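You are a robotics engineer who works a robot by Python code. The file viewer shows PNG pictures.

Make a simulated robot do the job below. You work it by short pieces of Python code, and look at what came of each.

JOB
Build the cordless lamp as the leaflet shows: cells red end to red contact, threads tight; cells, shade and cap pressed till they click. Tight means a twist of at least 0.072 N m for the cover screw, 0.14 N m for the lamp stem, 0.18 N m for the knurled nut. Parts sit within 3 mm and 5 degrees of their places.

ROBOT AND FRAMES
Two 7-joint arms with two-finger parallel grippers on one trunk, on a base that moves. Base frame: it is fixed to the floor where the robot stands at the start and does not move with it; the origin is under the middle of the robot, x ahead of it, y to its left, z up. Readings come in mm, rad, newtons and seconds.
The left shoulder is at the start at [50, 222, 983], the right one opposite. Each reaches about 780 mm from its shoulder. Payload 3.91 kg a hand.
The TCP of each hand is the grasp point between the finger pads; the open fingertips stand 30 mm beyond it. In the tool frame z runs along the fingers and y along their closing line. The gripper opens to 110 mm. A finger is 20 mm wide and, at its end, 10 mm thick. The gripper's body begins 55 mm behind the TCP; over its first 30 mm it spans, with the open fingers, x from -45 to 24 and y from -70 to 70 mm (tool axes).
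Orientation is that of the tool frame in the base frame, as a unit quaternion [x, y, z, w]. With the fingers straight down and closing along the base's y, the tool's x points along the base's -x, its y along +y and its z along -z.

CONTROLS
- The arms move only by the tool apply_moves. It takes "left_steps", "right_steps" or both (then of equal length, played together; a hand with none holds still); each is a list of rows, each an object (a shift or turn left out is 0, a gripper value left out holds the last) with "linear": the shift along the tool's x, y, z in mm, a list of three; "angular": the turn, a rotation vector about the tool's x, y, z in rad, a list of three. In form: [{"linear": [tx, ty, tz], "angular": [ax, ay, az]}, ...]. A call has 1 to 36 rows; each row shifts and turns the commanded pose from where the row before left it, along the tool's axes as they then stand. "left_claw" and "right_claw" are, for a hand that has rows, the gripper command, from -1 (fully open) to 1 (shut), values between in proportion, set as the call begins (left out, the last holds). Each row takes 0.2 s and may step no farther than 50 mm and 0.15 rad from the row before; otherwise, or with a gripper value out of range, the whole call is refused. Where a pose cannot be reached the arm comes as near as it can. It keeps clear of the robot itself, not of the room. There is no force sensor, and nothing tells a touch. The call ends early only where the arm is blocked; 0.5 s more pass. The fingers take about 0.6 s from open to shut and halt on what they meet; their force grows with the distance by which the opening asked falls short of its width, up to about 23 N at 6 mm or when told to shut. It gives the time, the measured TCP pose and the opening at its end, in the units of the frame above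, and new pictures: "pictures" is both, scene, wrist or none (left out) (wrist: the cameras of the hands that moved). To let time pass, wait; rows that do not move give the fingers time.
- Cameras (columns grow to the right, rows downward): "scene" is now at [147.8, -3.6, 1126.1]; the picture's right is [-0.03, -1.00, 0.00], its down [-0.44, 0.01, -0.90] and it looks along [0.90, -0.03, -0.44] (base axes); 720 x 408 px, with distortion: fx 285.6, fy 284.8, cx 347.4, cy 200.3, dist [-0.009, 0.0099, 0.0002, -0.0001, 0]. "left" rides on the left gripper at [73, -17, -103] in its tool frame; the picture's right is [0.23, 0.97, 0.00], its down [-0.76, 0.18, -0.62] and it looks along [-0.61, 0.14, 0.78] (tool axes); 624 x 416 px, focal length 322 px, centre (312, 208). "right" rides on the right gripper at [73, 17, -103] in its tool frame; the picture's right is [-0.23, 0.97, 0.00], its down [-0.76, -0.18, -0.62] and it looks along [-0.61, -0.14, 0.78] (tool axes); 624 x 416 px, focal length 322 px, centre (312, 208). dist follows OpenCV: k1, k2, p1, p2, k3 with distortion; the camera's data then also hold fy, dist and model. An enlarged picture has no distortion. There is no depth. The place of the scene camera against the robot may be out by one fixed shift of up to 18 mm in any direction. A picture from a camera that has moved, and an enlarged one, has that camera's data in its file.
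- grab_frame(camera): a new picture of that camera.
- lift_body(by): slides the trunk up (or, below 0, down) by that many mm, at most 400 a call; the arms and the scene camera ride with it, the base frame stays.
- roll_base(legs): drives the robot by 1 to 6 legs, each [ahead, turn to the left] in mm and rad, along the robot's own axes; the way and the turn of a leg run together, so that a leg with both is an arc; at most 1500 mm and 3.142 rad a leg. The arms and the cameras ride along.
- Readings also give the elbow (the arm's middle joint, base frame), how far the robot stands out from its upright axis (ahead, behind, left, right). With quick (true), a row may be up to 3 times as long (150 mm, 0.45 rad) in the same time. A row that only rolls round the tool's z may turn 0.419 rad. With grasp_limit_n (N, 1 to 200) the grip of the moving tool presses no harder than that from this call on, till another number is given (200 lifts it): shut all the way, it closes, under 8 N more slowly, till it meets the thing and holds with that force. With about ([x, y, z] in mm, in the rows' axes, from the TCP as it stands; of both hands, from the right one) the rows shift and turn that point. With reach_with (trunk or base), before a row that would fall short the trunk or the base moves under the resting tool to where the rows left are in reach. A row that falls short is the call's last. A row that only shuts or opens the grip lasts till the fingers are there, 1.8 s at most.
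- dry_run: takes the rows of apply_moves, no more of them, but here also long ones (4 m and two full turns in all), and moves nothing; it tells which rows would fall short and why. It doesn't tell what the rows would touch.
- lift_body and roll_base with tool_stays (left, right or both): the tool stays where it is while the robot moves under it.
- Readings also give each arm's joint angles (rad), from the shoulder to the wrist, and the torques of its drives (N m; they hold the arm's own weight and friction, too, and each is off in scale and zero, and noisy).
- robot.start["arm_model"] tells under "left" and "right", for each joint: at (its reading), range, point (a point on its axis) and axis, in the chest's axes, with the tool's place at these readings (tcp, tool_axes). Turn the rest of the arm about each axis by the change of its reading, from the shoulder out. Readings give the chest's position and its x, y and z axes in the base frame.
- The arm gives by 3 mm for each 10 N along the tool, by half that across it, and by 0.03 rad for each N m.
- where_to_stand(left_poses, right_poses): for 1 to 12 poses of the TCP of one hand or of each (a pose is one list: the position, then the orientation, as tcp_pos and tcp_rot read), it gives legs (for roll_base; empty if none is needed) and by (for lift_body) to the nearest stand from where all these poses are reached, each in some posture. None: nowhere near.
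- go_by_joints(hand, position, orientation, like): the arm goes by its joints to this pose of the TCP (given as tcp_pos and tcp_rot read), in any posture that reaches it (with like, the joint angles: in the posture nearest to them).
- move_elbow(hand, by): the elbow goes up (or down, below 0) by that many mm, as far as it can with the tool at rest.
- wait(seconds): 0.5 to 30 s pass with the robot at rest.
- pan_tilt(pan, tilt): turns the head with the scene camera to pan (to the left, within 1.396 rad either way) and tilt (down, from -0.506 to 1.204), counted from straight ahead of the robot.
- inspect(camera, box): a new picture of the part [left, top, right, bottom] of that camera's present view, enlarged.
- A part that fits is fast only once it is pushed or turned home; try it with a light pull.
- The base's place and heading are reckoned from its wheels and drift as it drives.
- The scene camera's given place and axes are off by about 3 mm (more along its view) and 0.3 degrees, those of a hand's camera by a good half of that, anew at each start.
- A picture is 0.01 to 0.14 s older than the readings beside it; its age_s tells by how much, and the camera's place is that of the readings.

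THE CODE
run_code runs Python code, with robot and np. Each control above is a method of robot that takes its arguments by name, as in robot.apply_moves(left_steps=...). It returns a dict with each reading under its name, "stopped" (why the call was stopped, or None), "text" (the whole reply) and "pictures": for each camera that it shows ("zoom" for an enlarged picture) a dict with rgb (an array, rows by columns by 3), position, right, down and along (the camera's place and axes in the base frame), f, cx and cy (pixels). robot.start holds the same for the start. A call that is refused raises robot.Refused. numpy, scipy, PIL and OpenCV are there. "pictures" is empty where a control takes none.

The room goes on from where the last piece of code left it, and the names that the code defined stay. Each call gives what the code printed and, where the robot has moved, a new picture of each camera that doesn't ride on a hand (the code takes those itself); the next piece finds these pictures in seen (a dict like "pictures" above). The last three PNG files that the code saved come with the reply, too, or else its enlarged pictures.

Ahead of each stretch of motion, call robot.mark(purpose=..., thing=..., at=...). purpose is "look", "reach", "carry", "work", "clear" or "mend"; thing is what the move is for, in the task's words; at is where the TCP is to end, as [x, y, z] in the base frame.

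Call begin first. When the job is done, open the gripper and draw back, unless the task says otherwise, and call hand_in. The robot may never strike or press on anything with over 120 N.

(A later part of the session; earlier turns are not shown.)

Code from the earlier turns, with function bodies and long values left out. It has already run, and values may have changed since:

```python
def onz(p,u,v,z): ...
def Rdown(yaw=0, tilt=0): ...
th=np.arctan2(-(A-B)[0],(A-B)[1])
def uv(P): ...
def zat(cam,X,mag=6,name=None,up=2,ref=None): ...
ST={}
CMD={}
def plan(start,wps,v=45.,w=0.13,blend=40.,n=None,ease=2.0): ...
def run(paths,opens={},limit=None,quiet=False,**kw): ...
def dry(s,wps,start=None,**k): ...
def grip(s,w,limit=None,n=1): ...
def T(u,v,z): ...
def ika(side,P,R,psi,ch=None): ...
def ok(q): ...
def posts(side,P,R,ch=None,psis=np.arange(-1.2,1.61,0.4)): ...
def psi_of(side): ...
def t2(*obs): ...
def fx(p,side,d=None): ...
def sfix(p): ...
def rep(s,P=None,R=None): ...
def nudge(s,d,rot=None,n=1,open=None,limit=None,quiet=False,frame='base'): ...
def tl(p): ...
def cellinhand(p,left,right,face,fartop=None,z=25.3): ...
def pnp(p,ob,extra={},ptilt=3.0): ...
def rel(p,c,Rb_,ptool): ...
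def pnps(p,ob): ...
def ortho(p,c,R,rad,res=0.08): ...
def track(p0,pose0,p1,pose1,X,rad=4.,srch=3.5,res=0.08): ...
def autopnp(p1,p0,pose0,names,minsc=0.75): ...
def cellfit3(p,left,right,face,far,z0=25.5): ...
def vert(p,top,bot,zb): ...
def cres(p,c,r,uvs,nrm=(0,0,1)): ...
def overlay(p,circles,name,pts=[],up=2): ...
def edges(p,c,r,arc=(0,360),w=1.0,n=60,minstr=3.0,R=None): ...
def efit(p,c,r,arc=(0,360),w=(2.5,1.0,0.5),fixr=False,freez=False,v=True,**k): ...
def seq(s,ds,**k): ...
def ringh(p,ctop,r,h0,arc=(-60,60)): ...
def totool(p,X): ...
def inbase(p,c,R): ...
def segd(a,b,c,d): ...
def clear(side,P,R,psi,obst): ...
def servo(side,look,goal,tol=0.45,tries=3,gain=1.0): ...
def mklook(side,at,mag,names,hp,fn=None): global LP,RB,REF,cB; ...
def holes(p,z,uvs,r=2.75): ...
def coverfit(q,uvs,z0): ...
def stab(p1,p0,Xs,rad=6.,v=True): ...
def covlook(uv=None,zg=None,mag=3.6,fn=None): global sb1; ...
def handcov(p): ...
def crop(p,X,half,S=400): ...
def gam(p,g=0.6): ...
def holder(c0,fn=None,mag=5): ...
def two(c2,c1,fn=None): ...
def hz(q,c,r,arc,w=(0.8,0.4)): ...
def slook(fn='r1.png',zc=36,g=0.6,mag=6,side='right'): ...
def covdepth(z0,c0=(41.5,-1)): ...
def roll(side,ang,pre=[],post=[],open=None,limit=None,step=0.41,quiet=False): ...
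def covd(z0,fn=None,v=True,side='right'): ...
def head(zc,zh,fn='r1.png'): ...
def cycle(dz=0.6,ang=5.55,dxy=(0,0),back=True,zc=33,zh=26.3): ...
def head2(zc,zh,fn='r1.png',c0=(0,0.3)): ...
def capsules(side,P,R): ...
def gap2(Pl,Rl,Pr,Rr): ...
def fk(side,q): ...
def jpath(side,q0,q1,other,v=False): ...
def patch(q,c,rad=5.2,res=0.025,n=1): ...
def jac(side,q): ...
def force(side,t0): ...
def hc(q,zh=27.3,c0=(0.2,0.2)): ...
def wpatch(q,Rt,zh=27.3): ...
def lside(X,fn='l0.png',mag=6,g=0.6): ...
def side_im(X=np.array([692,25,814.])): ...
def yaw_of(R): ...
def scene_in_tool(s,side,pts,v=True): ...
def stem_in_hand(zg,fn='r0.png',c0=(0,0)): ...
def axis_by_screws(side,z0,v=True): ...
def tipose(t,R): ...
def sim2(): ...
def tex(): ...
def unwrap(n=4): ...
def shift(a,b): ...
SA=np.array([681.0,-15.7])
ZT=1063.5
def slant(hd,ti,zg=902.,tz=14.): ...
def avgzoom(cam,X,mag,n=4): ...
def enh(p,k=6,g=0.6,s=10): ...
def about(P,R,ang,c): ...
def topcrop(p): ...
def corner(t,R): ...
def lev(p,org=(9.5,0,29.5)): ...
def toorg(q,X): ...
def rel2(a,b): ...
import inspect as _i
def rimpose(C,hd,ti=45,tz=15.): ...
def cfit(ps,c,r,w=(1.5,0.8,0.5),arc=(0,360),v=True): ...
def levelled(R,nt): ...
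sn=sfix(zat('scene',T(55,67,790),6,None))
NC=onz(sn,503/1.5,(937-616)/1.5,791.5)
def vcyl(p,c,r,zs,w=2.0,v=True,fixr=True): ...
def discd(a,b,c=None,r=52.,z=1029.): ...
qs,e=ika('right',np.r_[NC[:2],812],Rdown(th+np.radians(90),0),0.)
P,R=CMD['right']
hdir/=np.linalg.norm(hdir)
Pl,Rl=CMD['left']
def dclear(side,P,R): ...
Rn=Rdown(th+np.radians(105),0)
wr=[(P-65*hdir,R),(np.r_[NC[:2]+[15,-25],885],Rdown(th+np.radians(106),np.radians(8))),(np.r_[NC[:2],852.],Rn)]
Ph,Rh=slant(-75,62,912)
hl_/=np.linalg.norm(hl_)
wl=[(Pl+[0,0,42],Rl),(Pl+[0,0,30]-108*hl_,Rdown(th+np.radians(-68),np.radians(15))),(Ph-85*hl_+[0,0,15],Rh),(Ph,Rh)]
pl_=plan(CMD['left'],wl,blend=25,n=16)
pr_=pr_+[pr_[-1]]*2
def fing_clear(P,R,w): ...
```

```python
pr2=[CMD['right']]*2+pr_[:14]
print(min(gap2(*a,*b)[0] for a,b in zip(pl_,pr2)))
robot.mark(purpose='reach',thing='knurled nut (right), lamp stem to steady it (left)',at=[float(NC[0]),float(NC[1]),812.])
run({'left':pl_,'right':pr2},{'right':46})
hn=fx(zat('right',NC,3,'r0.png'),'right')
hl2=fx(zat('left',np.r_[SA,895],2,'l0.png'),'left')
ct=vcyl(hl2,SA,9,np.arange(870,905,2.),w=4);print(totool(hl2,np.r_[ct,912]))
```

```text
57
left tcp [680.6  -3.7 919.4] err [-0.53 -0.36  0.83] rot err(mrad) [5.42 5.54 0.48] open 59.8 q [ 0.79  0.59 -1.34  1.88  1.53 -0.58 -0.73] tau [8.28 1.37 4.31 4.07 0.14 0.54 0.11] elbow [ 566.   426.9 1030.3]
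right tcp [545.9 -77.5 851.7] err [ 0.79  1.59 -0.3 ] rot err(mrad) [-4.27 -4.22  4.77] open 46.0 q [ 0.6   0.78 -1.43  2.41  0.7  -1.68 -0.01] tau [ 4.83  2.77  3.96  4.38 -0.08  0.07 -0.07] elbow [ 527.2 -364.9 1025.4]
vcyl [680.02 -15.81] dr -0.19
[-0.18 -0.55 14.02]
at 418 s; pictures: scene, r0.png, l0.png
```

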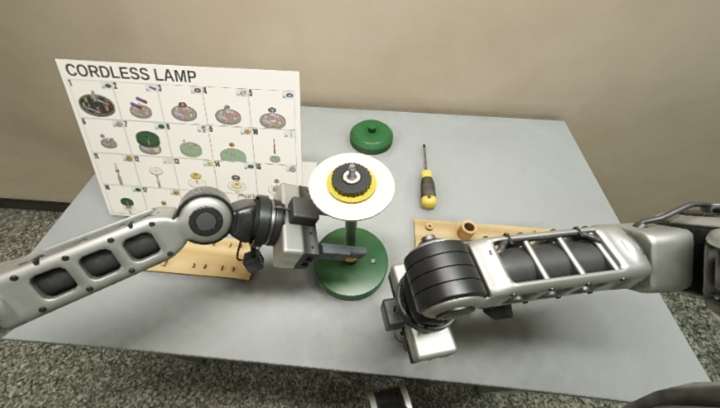

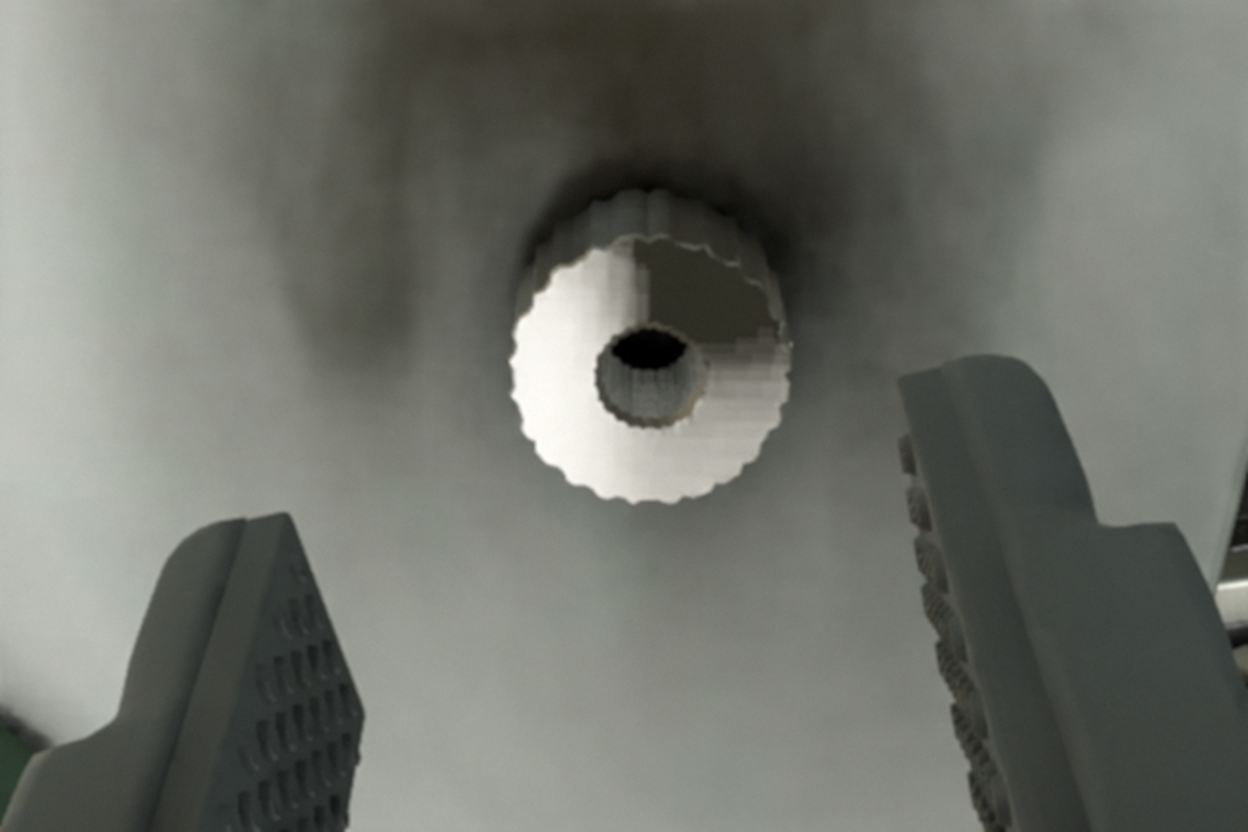

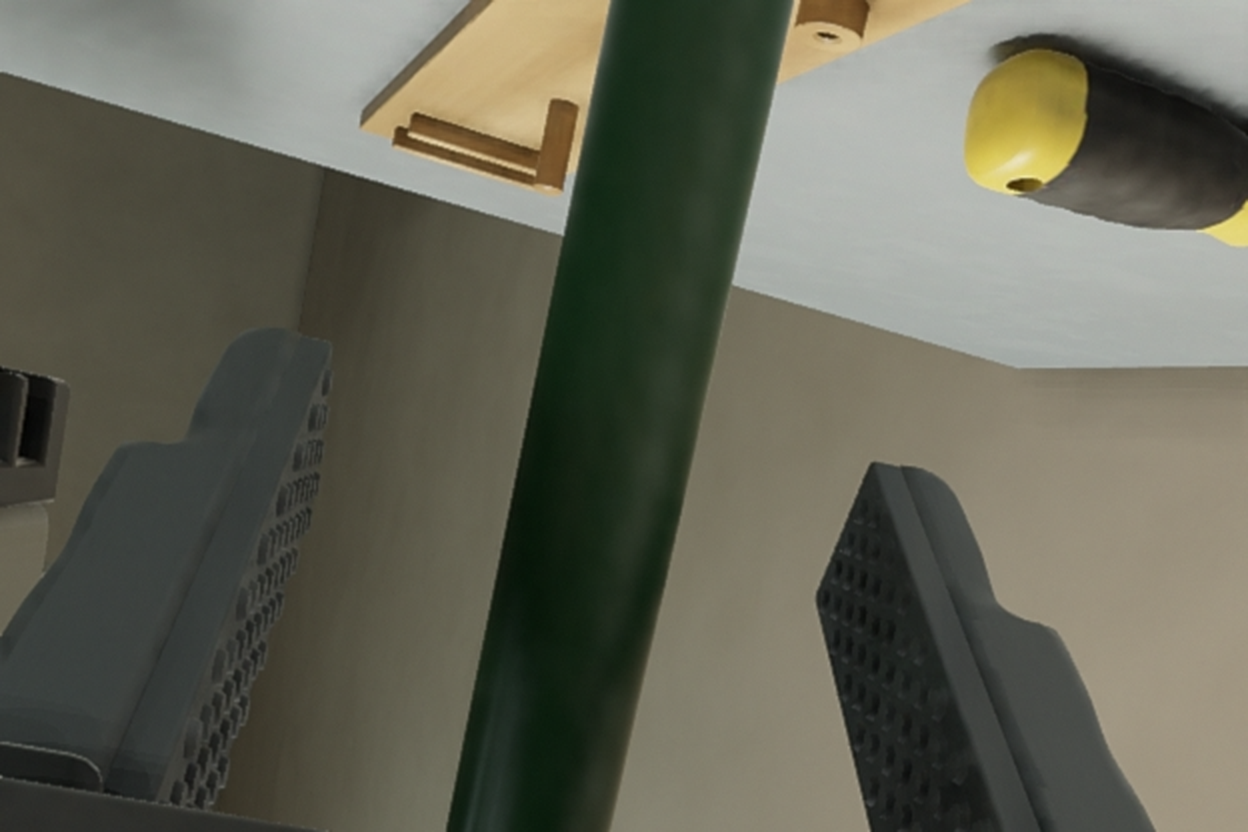

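```python
X,e=t2((hn,652,375),(sn,503/1.5*2,(937-616)/1.5*2));print(X,e)
for z in (790.5,791.5,792.5):
    c,r=efit(hn,onz(hn,652/2,375/2,z),12.4,w=(1,.6),arc=(80,280))
c,r=efit(hn,onz(hn,652/2,375/2,791.5),12.4,w=(1,.6),arc=(80,280))
print('bottom',hz(hn,[c[0],c[1],780],r,(-50,50),w=(1,.5)))
overlay(hn,[(c,r),(c,4.9),(c-[0,0,12],r),(c-[0,0,12],4.2)],'r0.png')
```

```text
[543.87 -79.49 790.16] [1.43, 1.43]
efit [542.56 -79.66 790.5 ] r 12.565 n 33 inl 15 med 1.82
efit [542.47 -80.07 791.5 ] r 12.475 n 33 inl 15 med 1.79
efit [542.39 -80.5  792.5 ] r 12.403 n 33 inl 15 med 1.8
efit [542.47 -80.07 791.5 ] r 12.475 n 33 inl 15 med 1.79
bottom 779.5575636883883
at 418 s; pictures: r0.png
```

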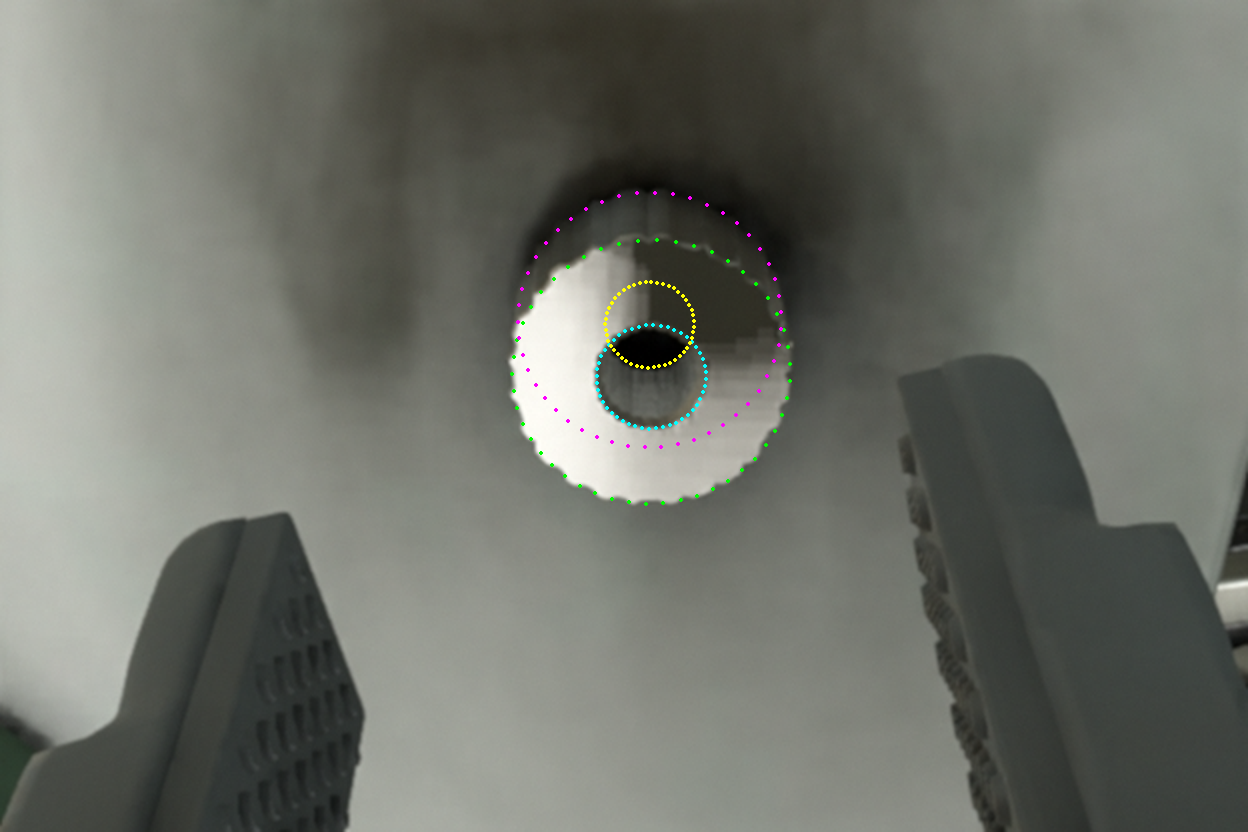

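```python
NC=np.array([542.8,-79.9,791.5])
P,R=CMD['left']
run({'right':plan(CMD['right'],[(np.r_[NC[:2]+[-0.2,-0.4],812.3],Rn)],n=4),'left':plan(CMD['left'],[(P+R.apply([0,-0.5,0]),R)],n=1)},{'left':0},limit=200)
def nutlook(fn='r0.png',z0=20.5,mag=3.2,arc=(80,280),c0=(0,0)):
    P,R=CMD['right'];q=tl(fx(zat('right',P+R.apply([0,0,26]),mag,None),'right'))
    return q
q=nutlook();print(q['position'])
hn=fx(zat('right',NC,3,None),'right')
c,r=efit(hn,NC,12.45,w=(2,1,.6),arc=(80,280),fixr=True);print(totool(hn,c))
overlay(hn,[(c,r),(c,4.9),(c-[0,0,12],r),(c-[0,0,12],4.2)],'r0.png')
```

```text
right tcp [543.7 -80.7 811.9] err [ 1.1 -0.4 -0.4] rot err(mrad) [-1.44 -4.24  4.77] open 46.0 q [ 0.55  0.79 -1.48  2.31  0.6  -1.56 -0.05] tau [ 4.85  3.34  3.72  4.79 -0.12  0.05 -0.08] elbow [ 517.3 -369.4 1020.5]
left tcp [680.3  -3.4 919.2] err [-0.33 -0.07  0.63] rot err(mrad) [ 5.4   1.66 -0.49] open 16.8 q [ 0.78  0.59 -1.34  1.89  1.52 -0.58 -0.73] tau [7.95 0.59 4.35 3.81 0.25 0.65 0.04] elbow [ 566.   426.9 1030.3]
[  72.35   16.7  -106.1 ]
efit [543.86 -79.61 791.5 ] r 12.45 n 33 inl 13 med 1.93
[-1.94  0.22 20.17]
at 419 s; pictures: scene, r0.png
```

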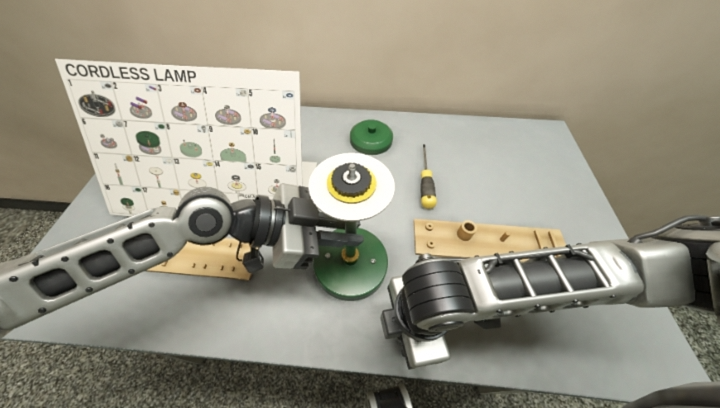

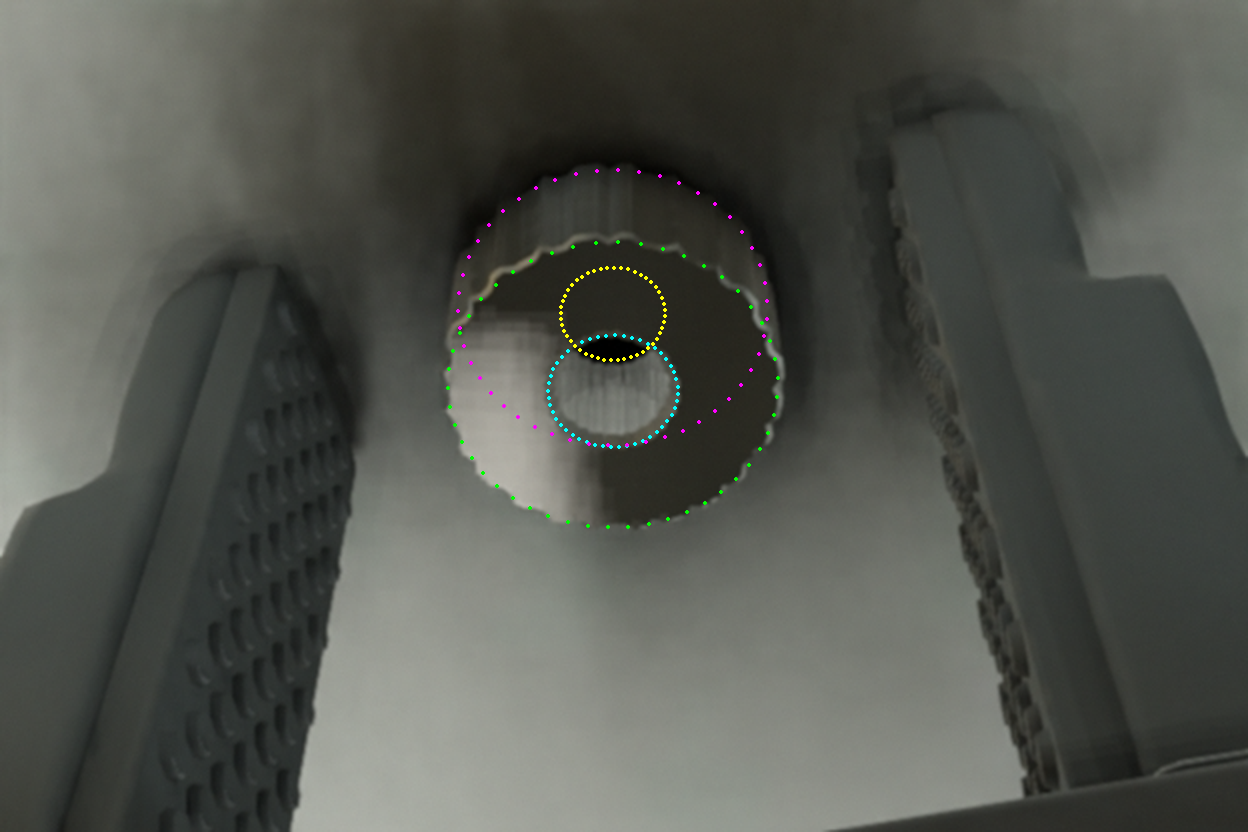

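```python
nudge('right',[-1.6,0.1,0],frame='tool')
hn=fx(zat('right',NC,3,None),'right')
c,r=efit(hn,NC+[0.5,0,0],12.6,w=(2,1,.6),arc=(0,360),fixr=True);print(totool(hn,c))
overlay(hn,[(c,r),(c,4.9),(c-[0,0,12],r),(c-[0,0,12],4.2)],'r0.png')
```

```text
right tcp [543.2 -79.3 812.6] err [ 0.68 -0.6   0.3 ] rot err(mrad) [-2.84 -2.81  4.77] open 46.0 q [ 0.55  0.79 -1.48  2.31  0.6  -1.57 -0.05] tau [ 5.31  2.53  3.47  4.45 -0.05 -0.05 -0.03] elbow [ 516.2 -364.7 1021.5]
efit [542.95 -80.12 791.5 ] r 12.6 n 55 inl 16 med 4.82
[ 0.33  0.29 18.92]
at 420 s; pictures: scene, r0.png
```

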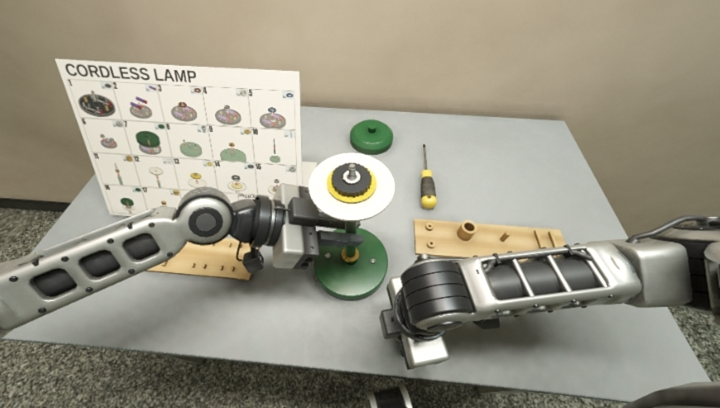

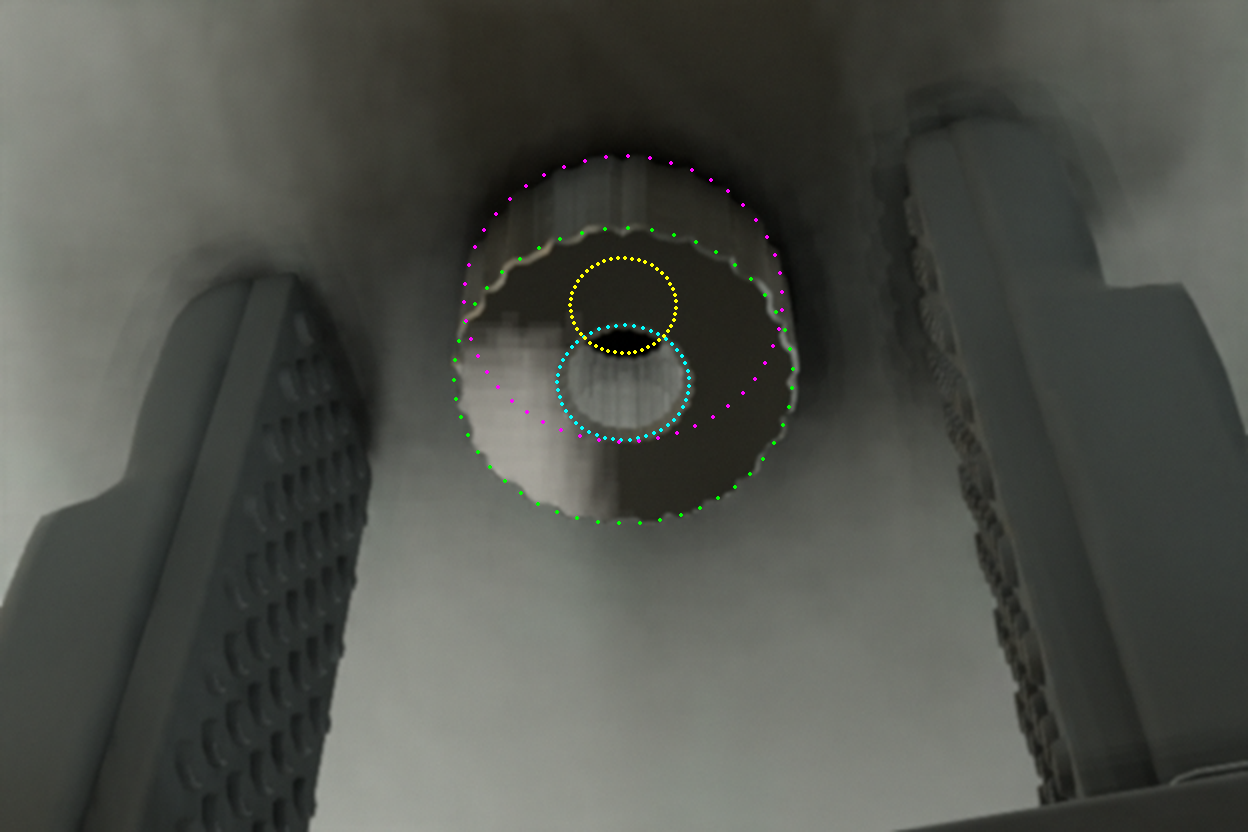

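```python
grip('right',0,limit=200)
hn=fx(zat('right',NC,3,'r0.png'),'right')
P=CMD['right'][0];Rz=lambda y:Rdown(th+np.radians(y),0)
Pd=np.r_[SA,ZT+8+32.5]
wr=[(P+[0,0,45],Rn),(T(125,35,920),Rz(108)),(T(185,20,1010),Rz(115)),(T(185,45,1112),Rz(150)),(Pd+[0,-40,8],Rz(205)),(Pd,Rz(222))]
dry('right',wr,blend=30)
pr_=plan(CMD['right'],wr,blend=30,v=38)
print(len(pr_),[dclear('right',*p) for p in pr_]);print([gap2(*CMD['left'],*p)[0] for p in pr_])
```

```text
right tcp [543.6 -79.4 812.7] err [ 1.08 -0.7   0.4 ] rot err(mrad) [-2.84 -2.81  4.77] open 24.7 q [ 0.55  0.79 -1.48  2.31  0.6  -1.57 -0.05] tau [ 5.48  2.87  3.55  4.52  0.01 -0.02 -0.03] elbow [ 516.2 -364.7 1021.5]
22 every row is in reach
24 [(57, 'wrist'), (55, 'wrist'), (48, 'wrist'), (44, 'body'), (37, 'body'), (37, 'body'), (48, 'box'), (64, 'box'), (73, 'fing'), (68, 'fing'), (66, 'fing'), (70, 'fing'), (74, 'fing'), (68, 'fing'), (61, 'fing'), (55, 'fing'), (50, 'fing'), (47, 'fing'), (45, 'fing'), (45, 'fing'), (44, 'fing'), (40, 'fing'), (38, 'fing'), (37, 'fing')]
[57, 58, 63, 75, 94, 102, 112, 126, 136, 145, 156, 169, 173, 167, 158, 149, 140, 132, 124, 117, 107, 94, 85, 82]
at 421 s; pictures: scene, r0.png
```

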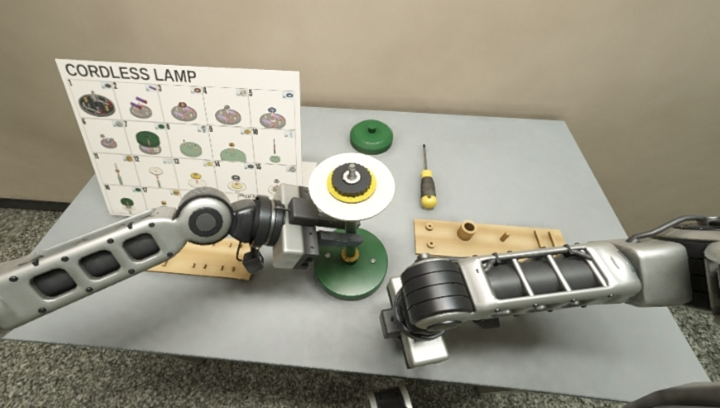

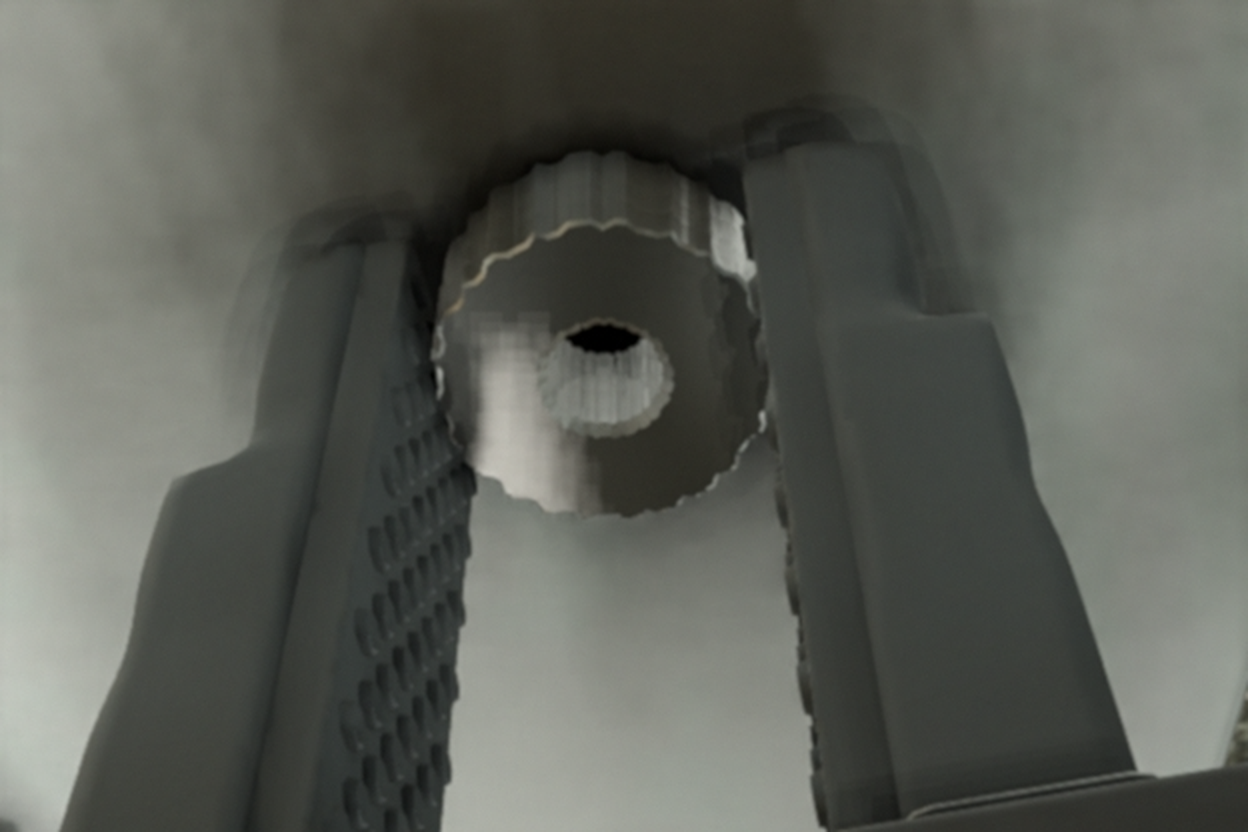

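```python
robot.mark(purpose='carry',thing='knurled nut',at=[float(SA[0]),float(SA[1]),1092.])
run({'right':pr_})
X=np.r_[SA,1066.]
s=sfix(zat('scene',X,6,'s0.png'))
hn=fx(zat('right',X,3.,'r0.png'),'right')
```

```text
right tcp [ 679.7  -15.9 1103.9] err [-1.3 -0.2 -0.1] rot err(mrad) [ 0.91 -3.9   3.43] open 24.7 q [ 1.63  0.52 -1.34  2.06  1.74 -1.78 -2.02] tau [10.51  0.92  6.37 -0.92 -0.2   0.13 -0.06] elbow [ 662.  -297.4 1232.4]
at 426 s; pictures: scene, s0.png, r0.png
```

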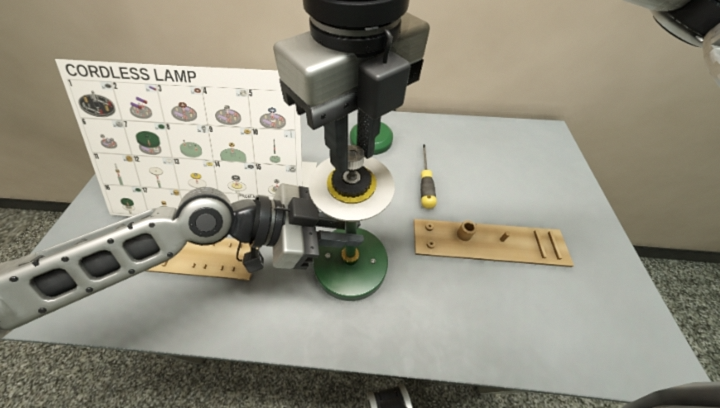

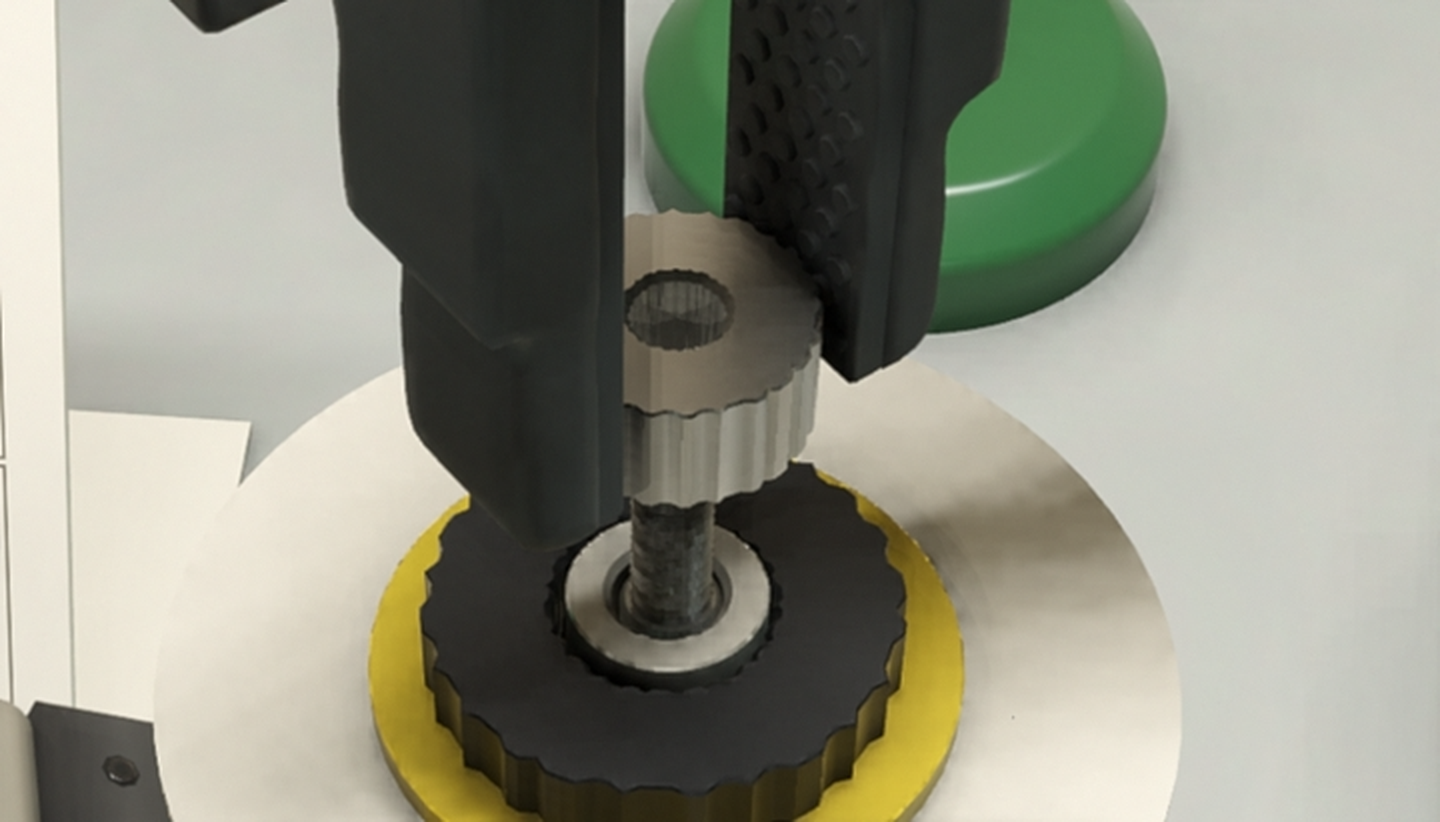

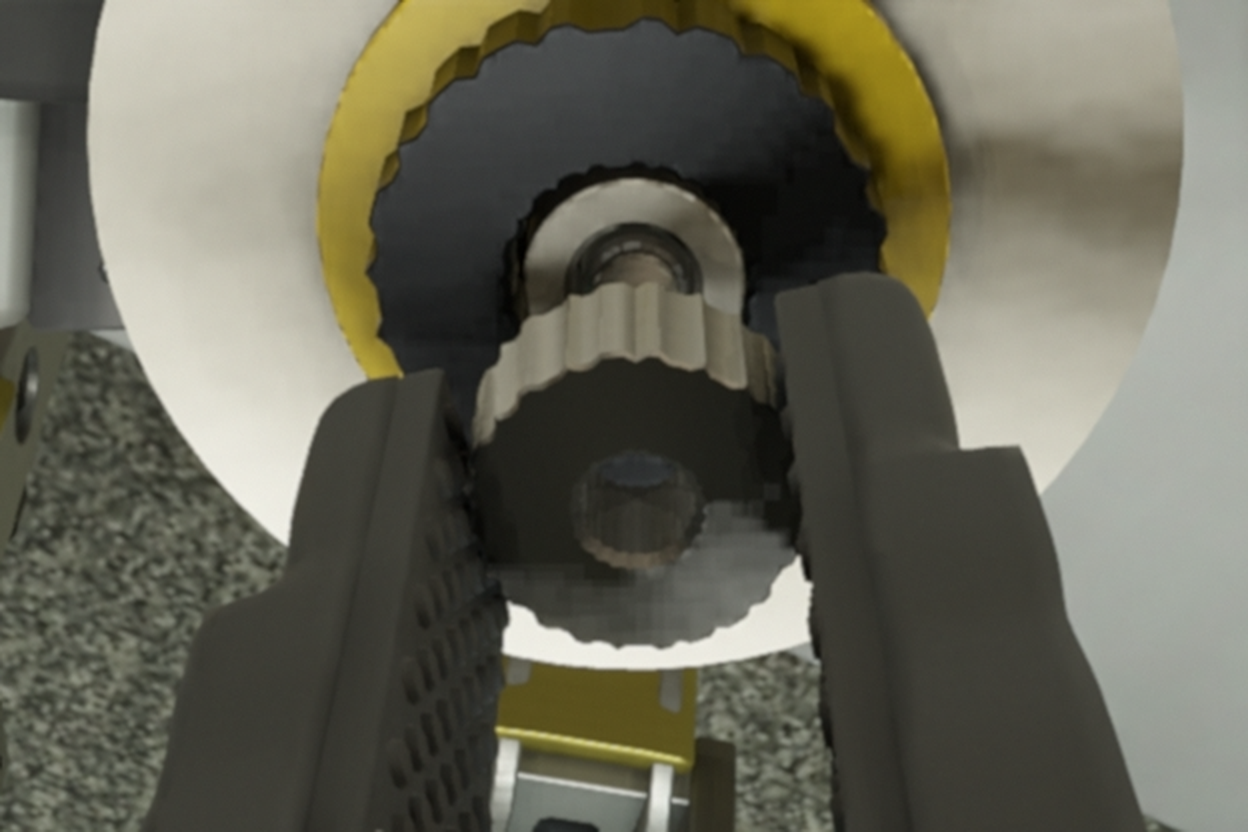

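```python
t0r=np.array(ST['right_joint torques'])
seq('right',[[0,0.1,-3],[0,0.1,-7],[0,0.1,-10.5],[0,0.1,-13]])
print(force('right',t0r))
X=np.r_[SA,1058.]
s=sfix(zat('scene',X,6,'s0.png'))
hn=fx(zat('right',X,3.,'r0.png'),'right')
```

```text
right tcp [ 681.2  -16.2 1090.6] err [ 0.2 -0.6 -0.4] rot err(mrad) [-1.95 -0.46 -0.92] open 24.7 q [ 1.61  0.52 -1.37  2.06  1.7  -1.75 -2.02] tau [11.45 -0.03  7.12 -0.81 -0.24  0.13 -0.02] elbow [ 663.4 -298.2 1226.8]
[-0.07  0.31  2.78]
at 427 s; pictures: scene, s0.png, r0.png
```

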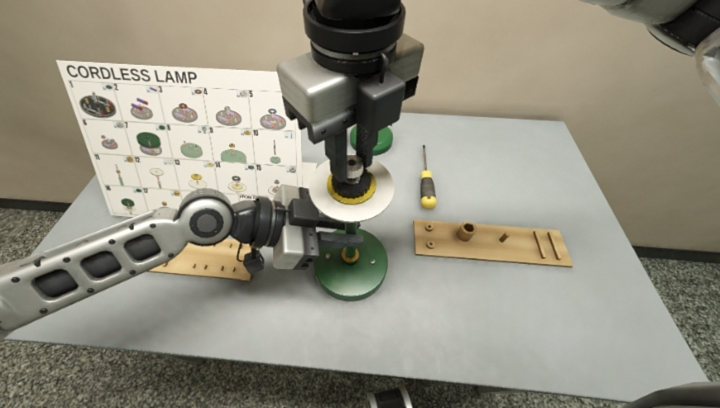

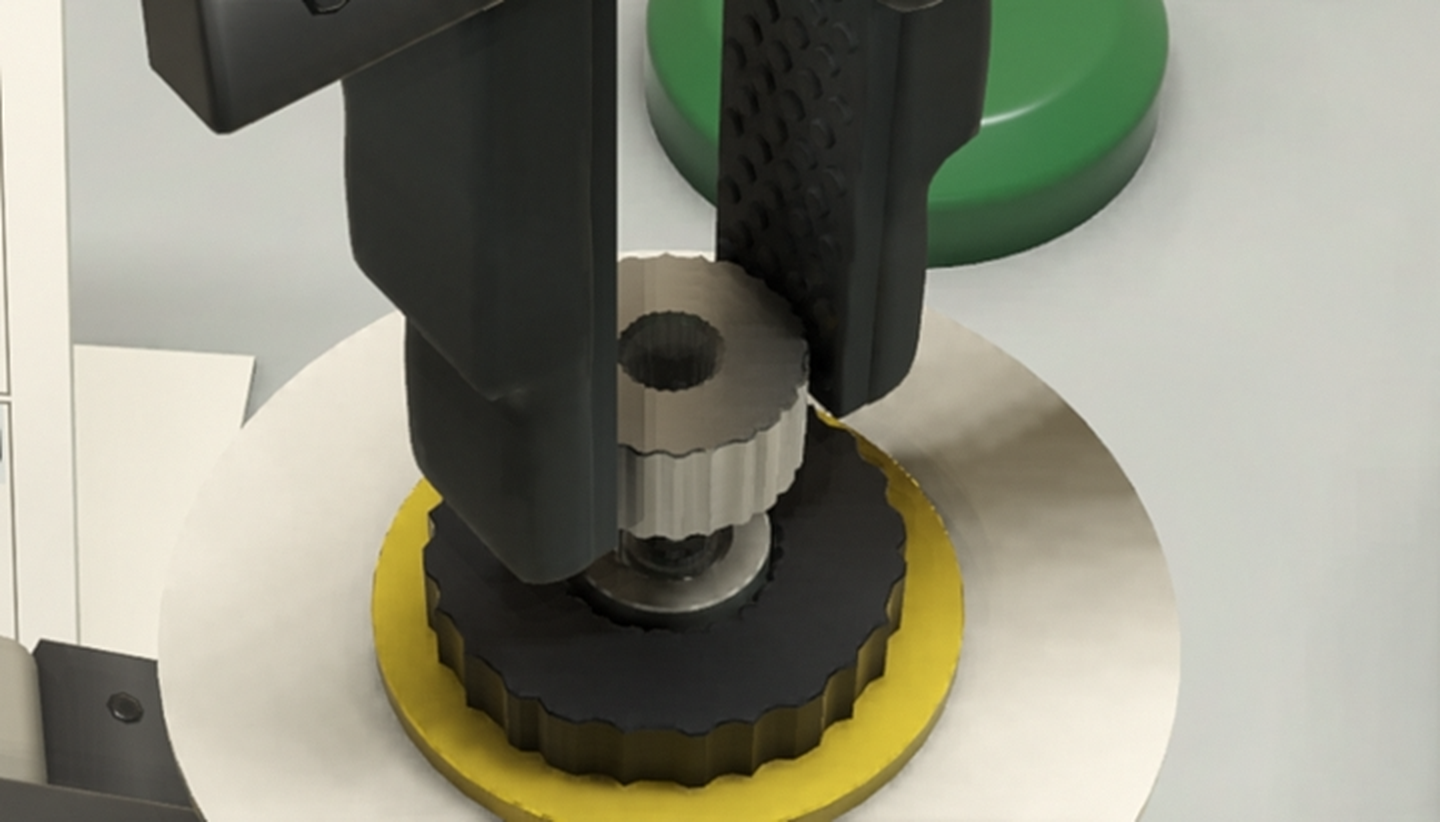

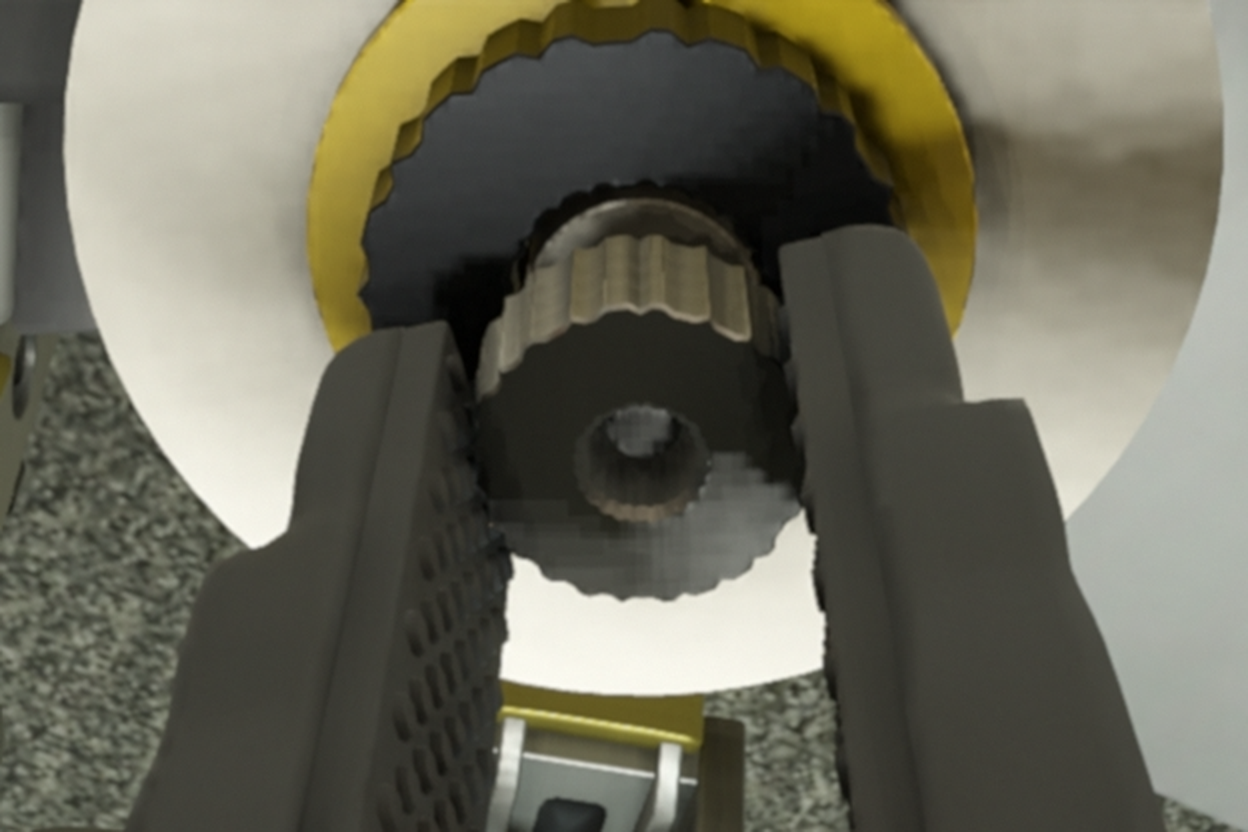

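```python
t0r=np.array(ST['right_joint torques'])
seq('right',[[0,0,-2],[0,0,-4.5],[0,0,-6.5]])
print(force('right',t0r))
X=np.r_[SA,1054.]
s=sfix(zat('scene',X,6,'s0.png'))
hn=fx(zat('right',X,3.,'r0.png'),'right')
```

```text
right tcp [ 682.1  -15.1 1084.3] err [ 1.1  0.5 -0.2] rot err(mrad) [-1.95 -0.46 -0.92] open 24.7 q [ 1.59  0.53 -1.38  2.07  1.68 -1.74 -2.02] tau [10.71  0.93  6.8  -0.41 -0.53  0.35  0.  ] elbow [ 662.8 -297.5 1220.7]
[ 1.34  0.85 -2.46]
at 428 s; pictures: scene, s0.png, r0.png
```

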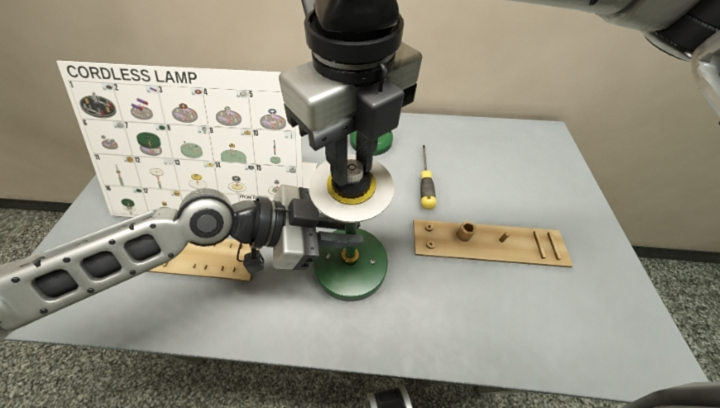

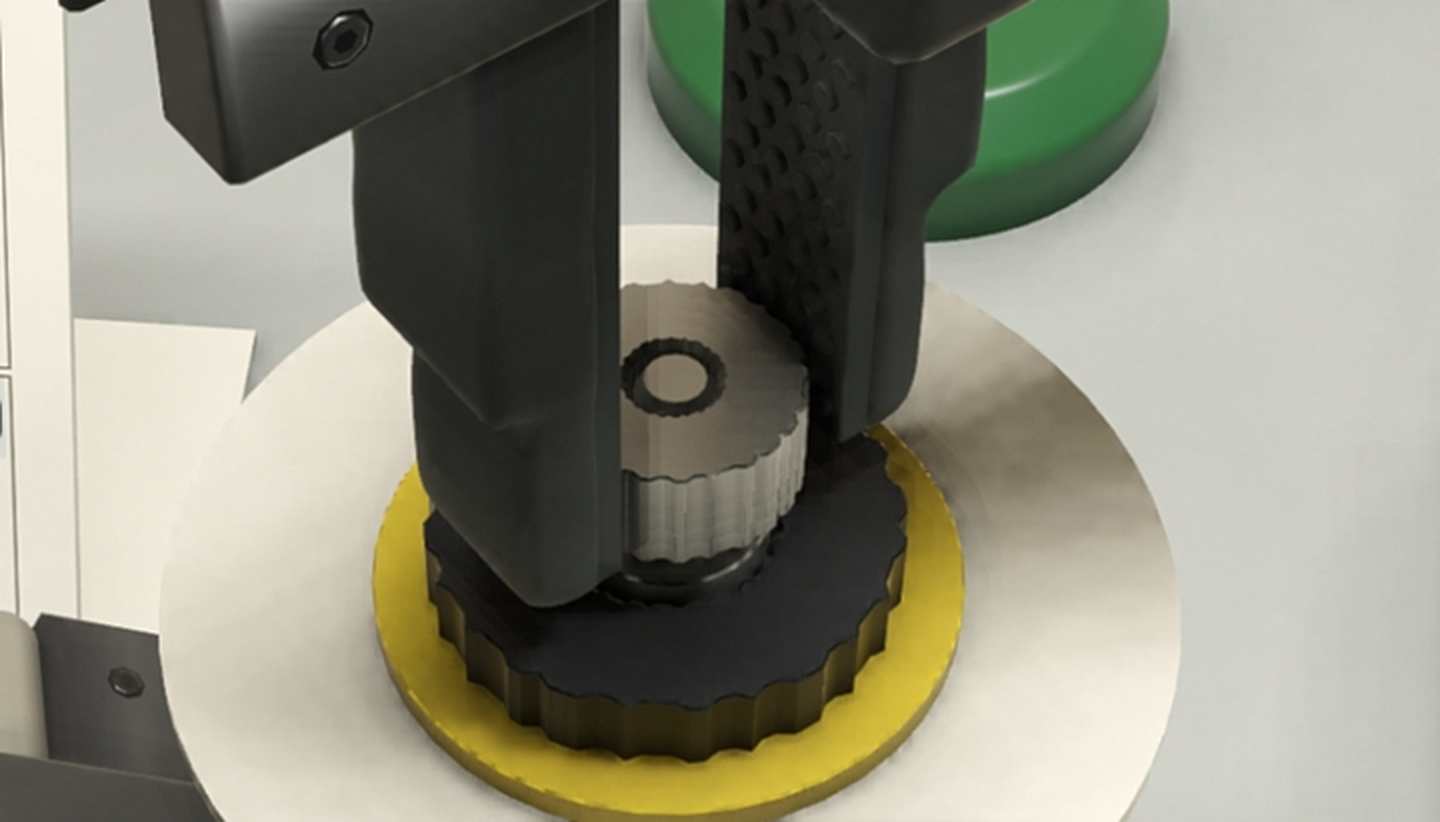

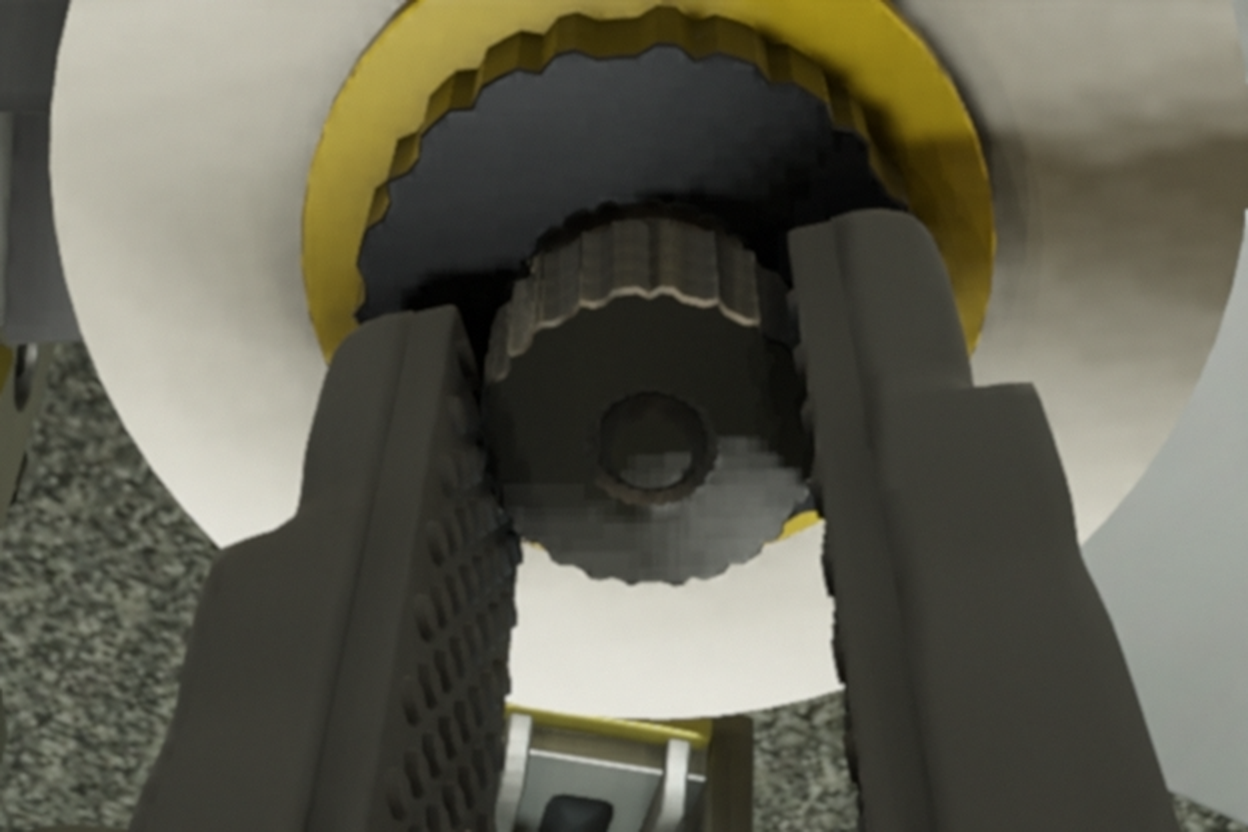

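```python
seq('right',[[0,0,-2],[0,0,-4],[0,0,-5.5]])
print(force('right',t0r))
s=sfix(zat('scene',X,6,'s0.png'))
def nutz(s,z0,v=True):
    """height of the nut's top against the stem tip, from the head picture"""
    return None
hn=fx(zat('right',X,3.,'r0.png'),'right')
```

```text
right tcp [ 681.7  -15.8 1081.9] err [ 0.7 -0.2  2.9] rot err(mrad) [-1.95 -0.46 -0.92] open 24.7 q [ 1.59  0.53 -1.38  2.07  1.68 -1.74 -2.03] tau [ 8.6   1.09  5.1  -0.91 -1.03  0.35 -0.01] elbow [ 663.  -298.4 1226. ]
[ 3.98  0.97 -9.86]
at 429 s; pictures: scene, s0.png, r0.png
```

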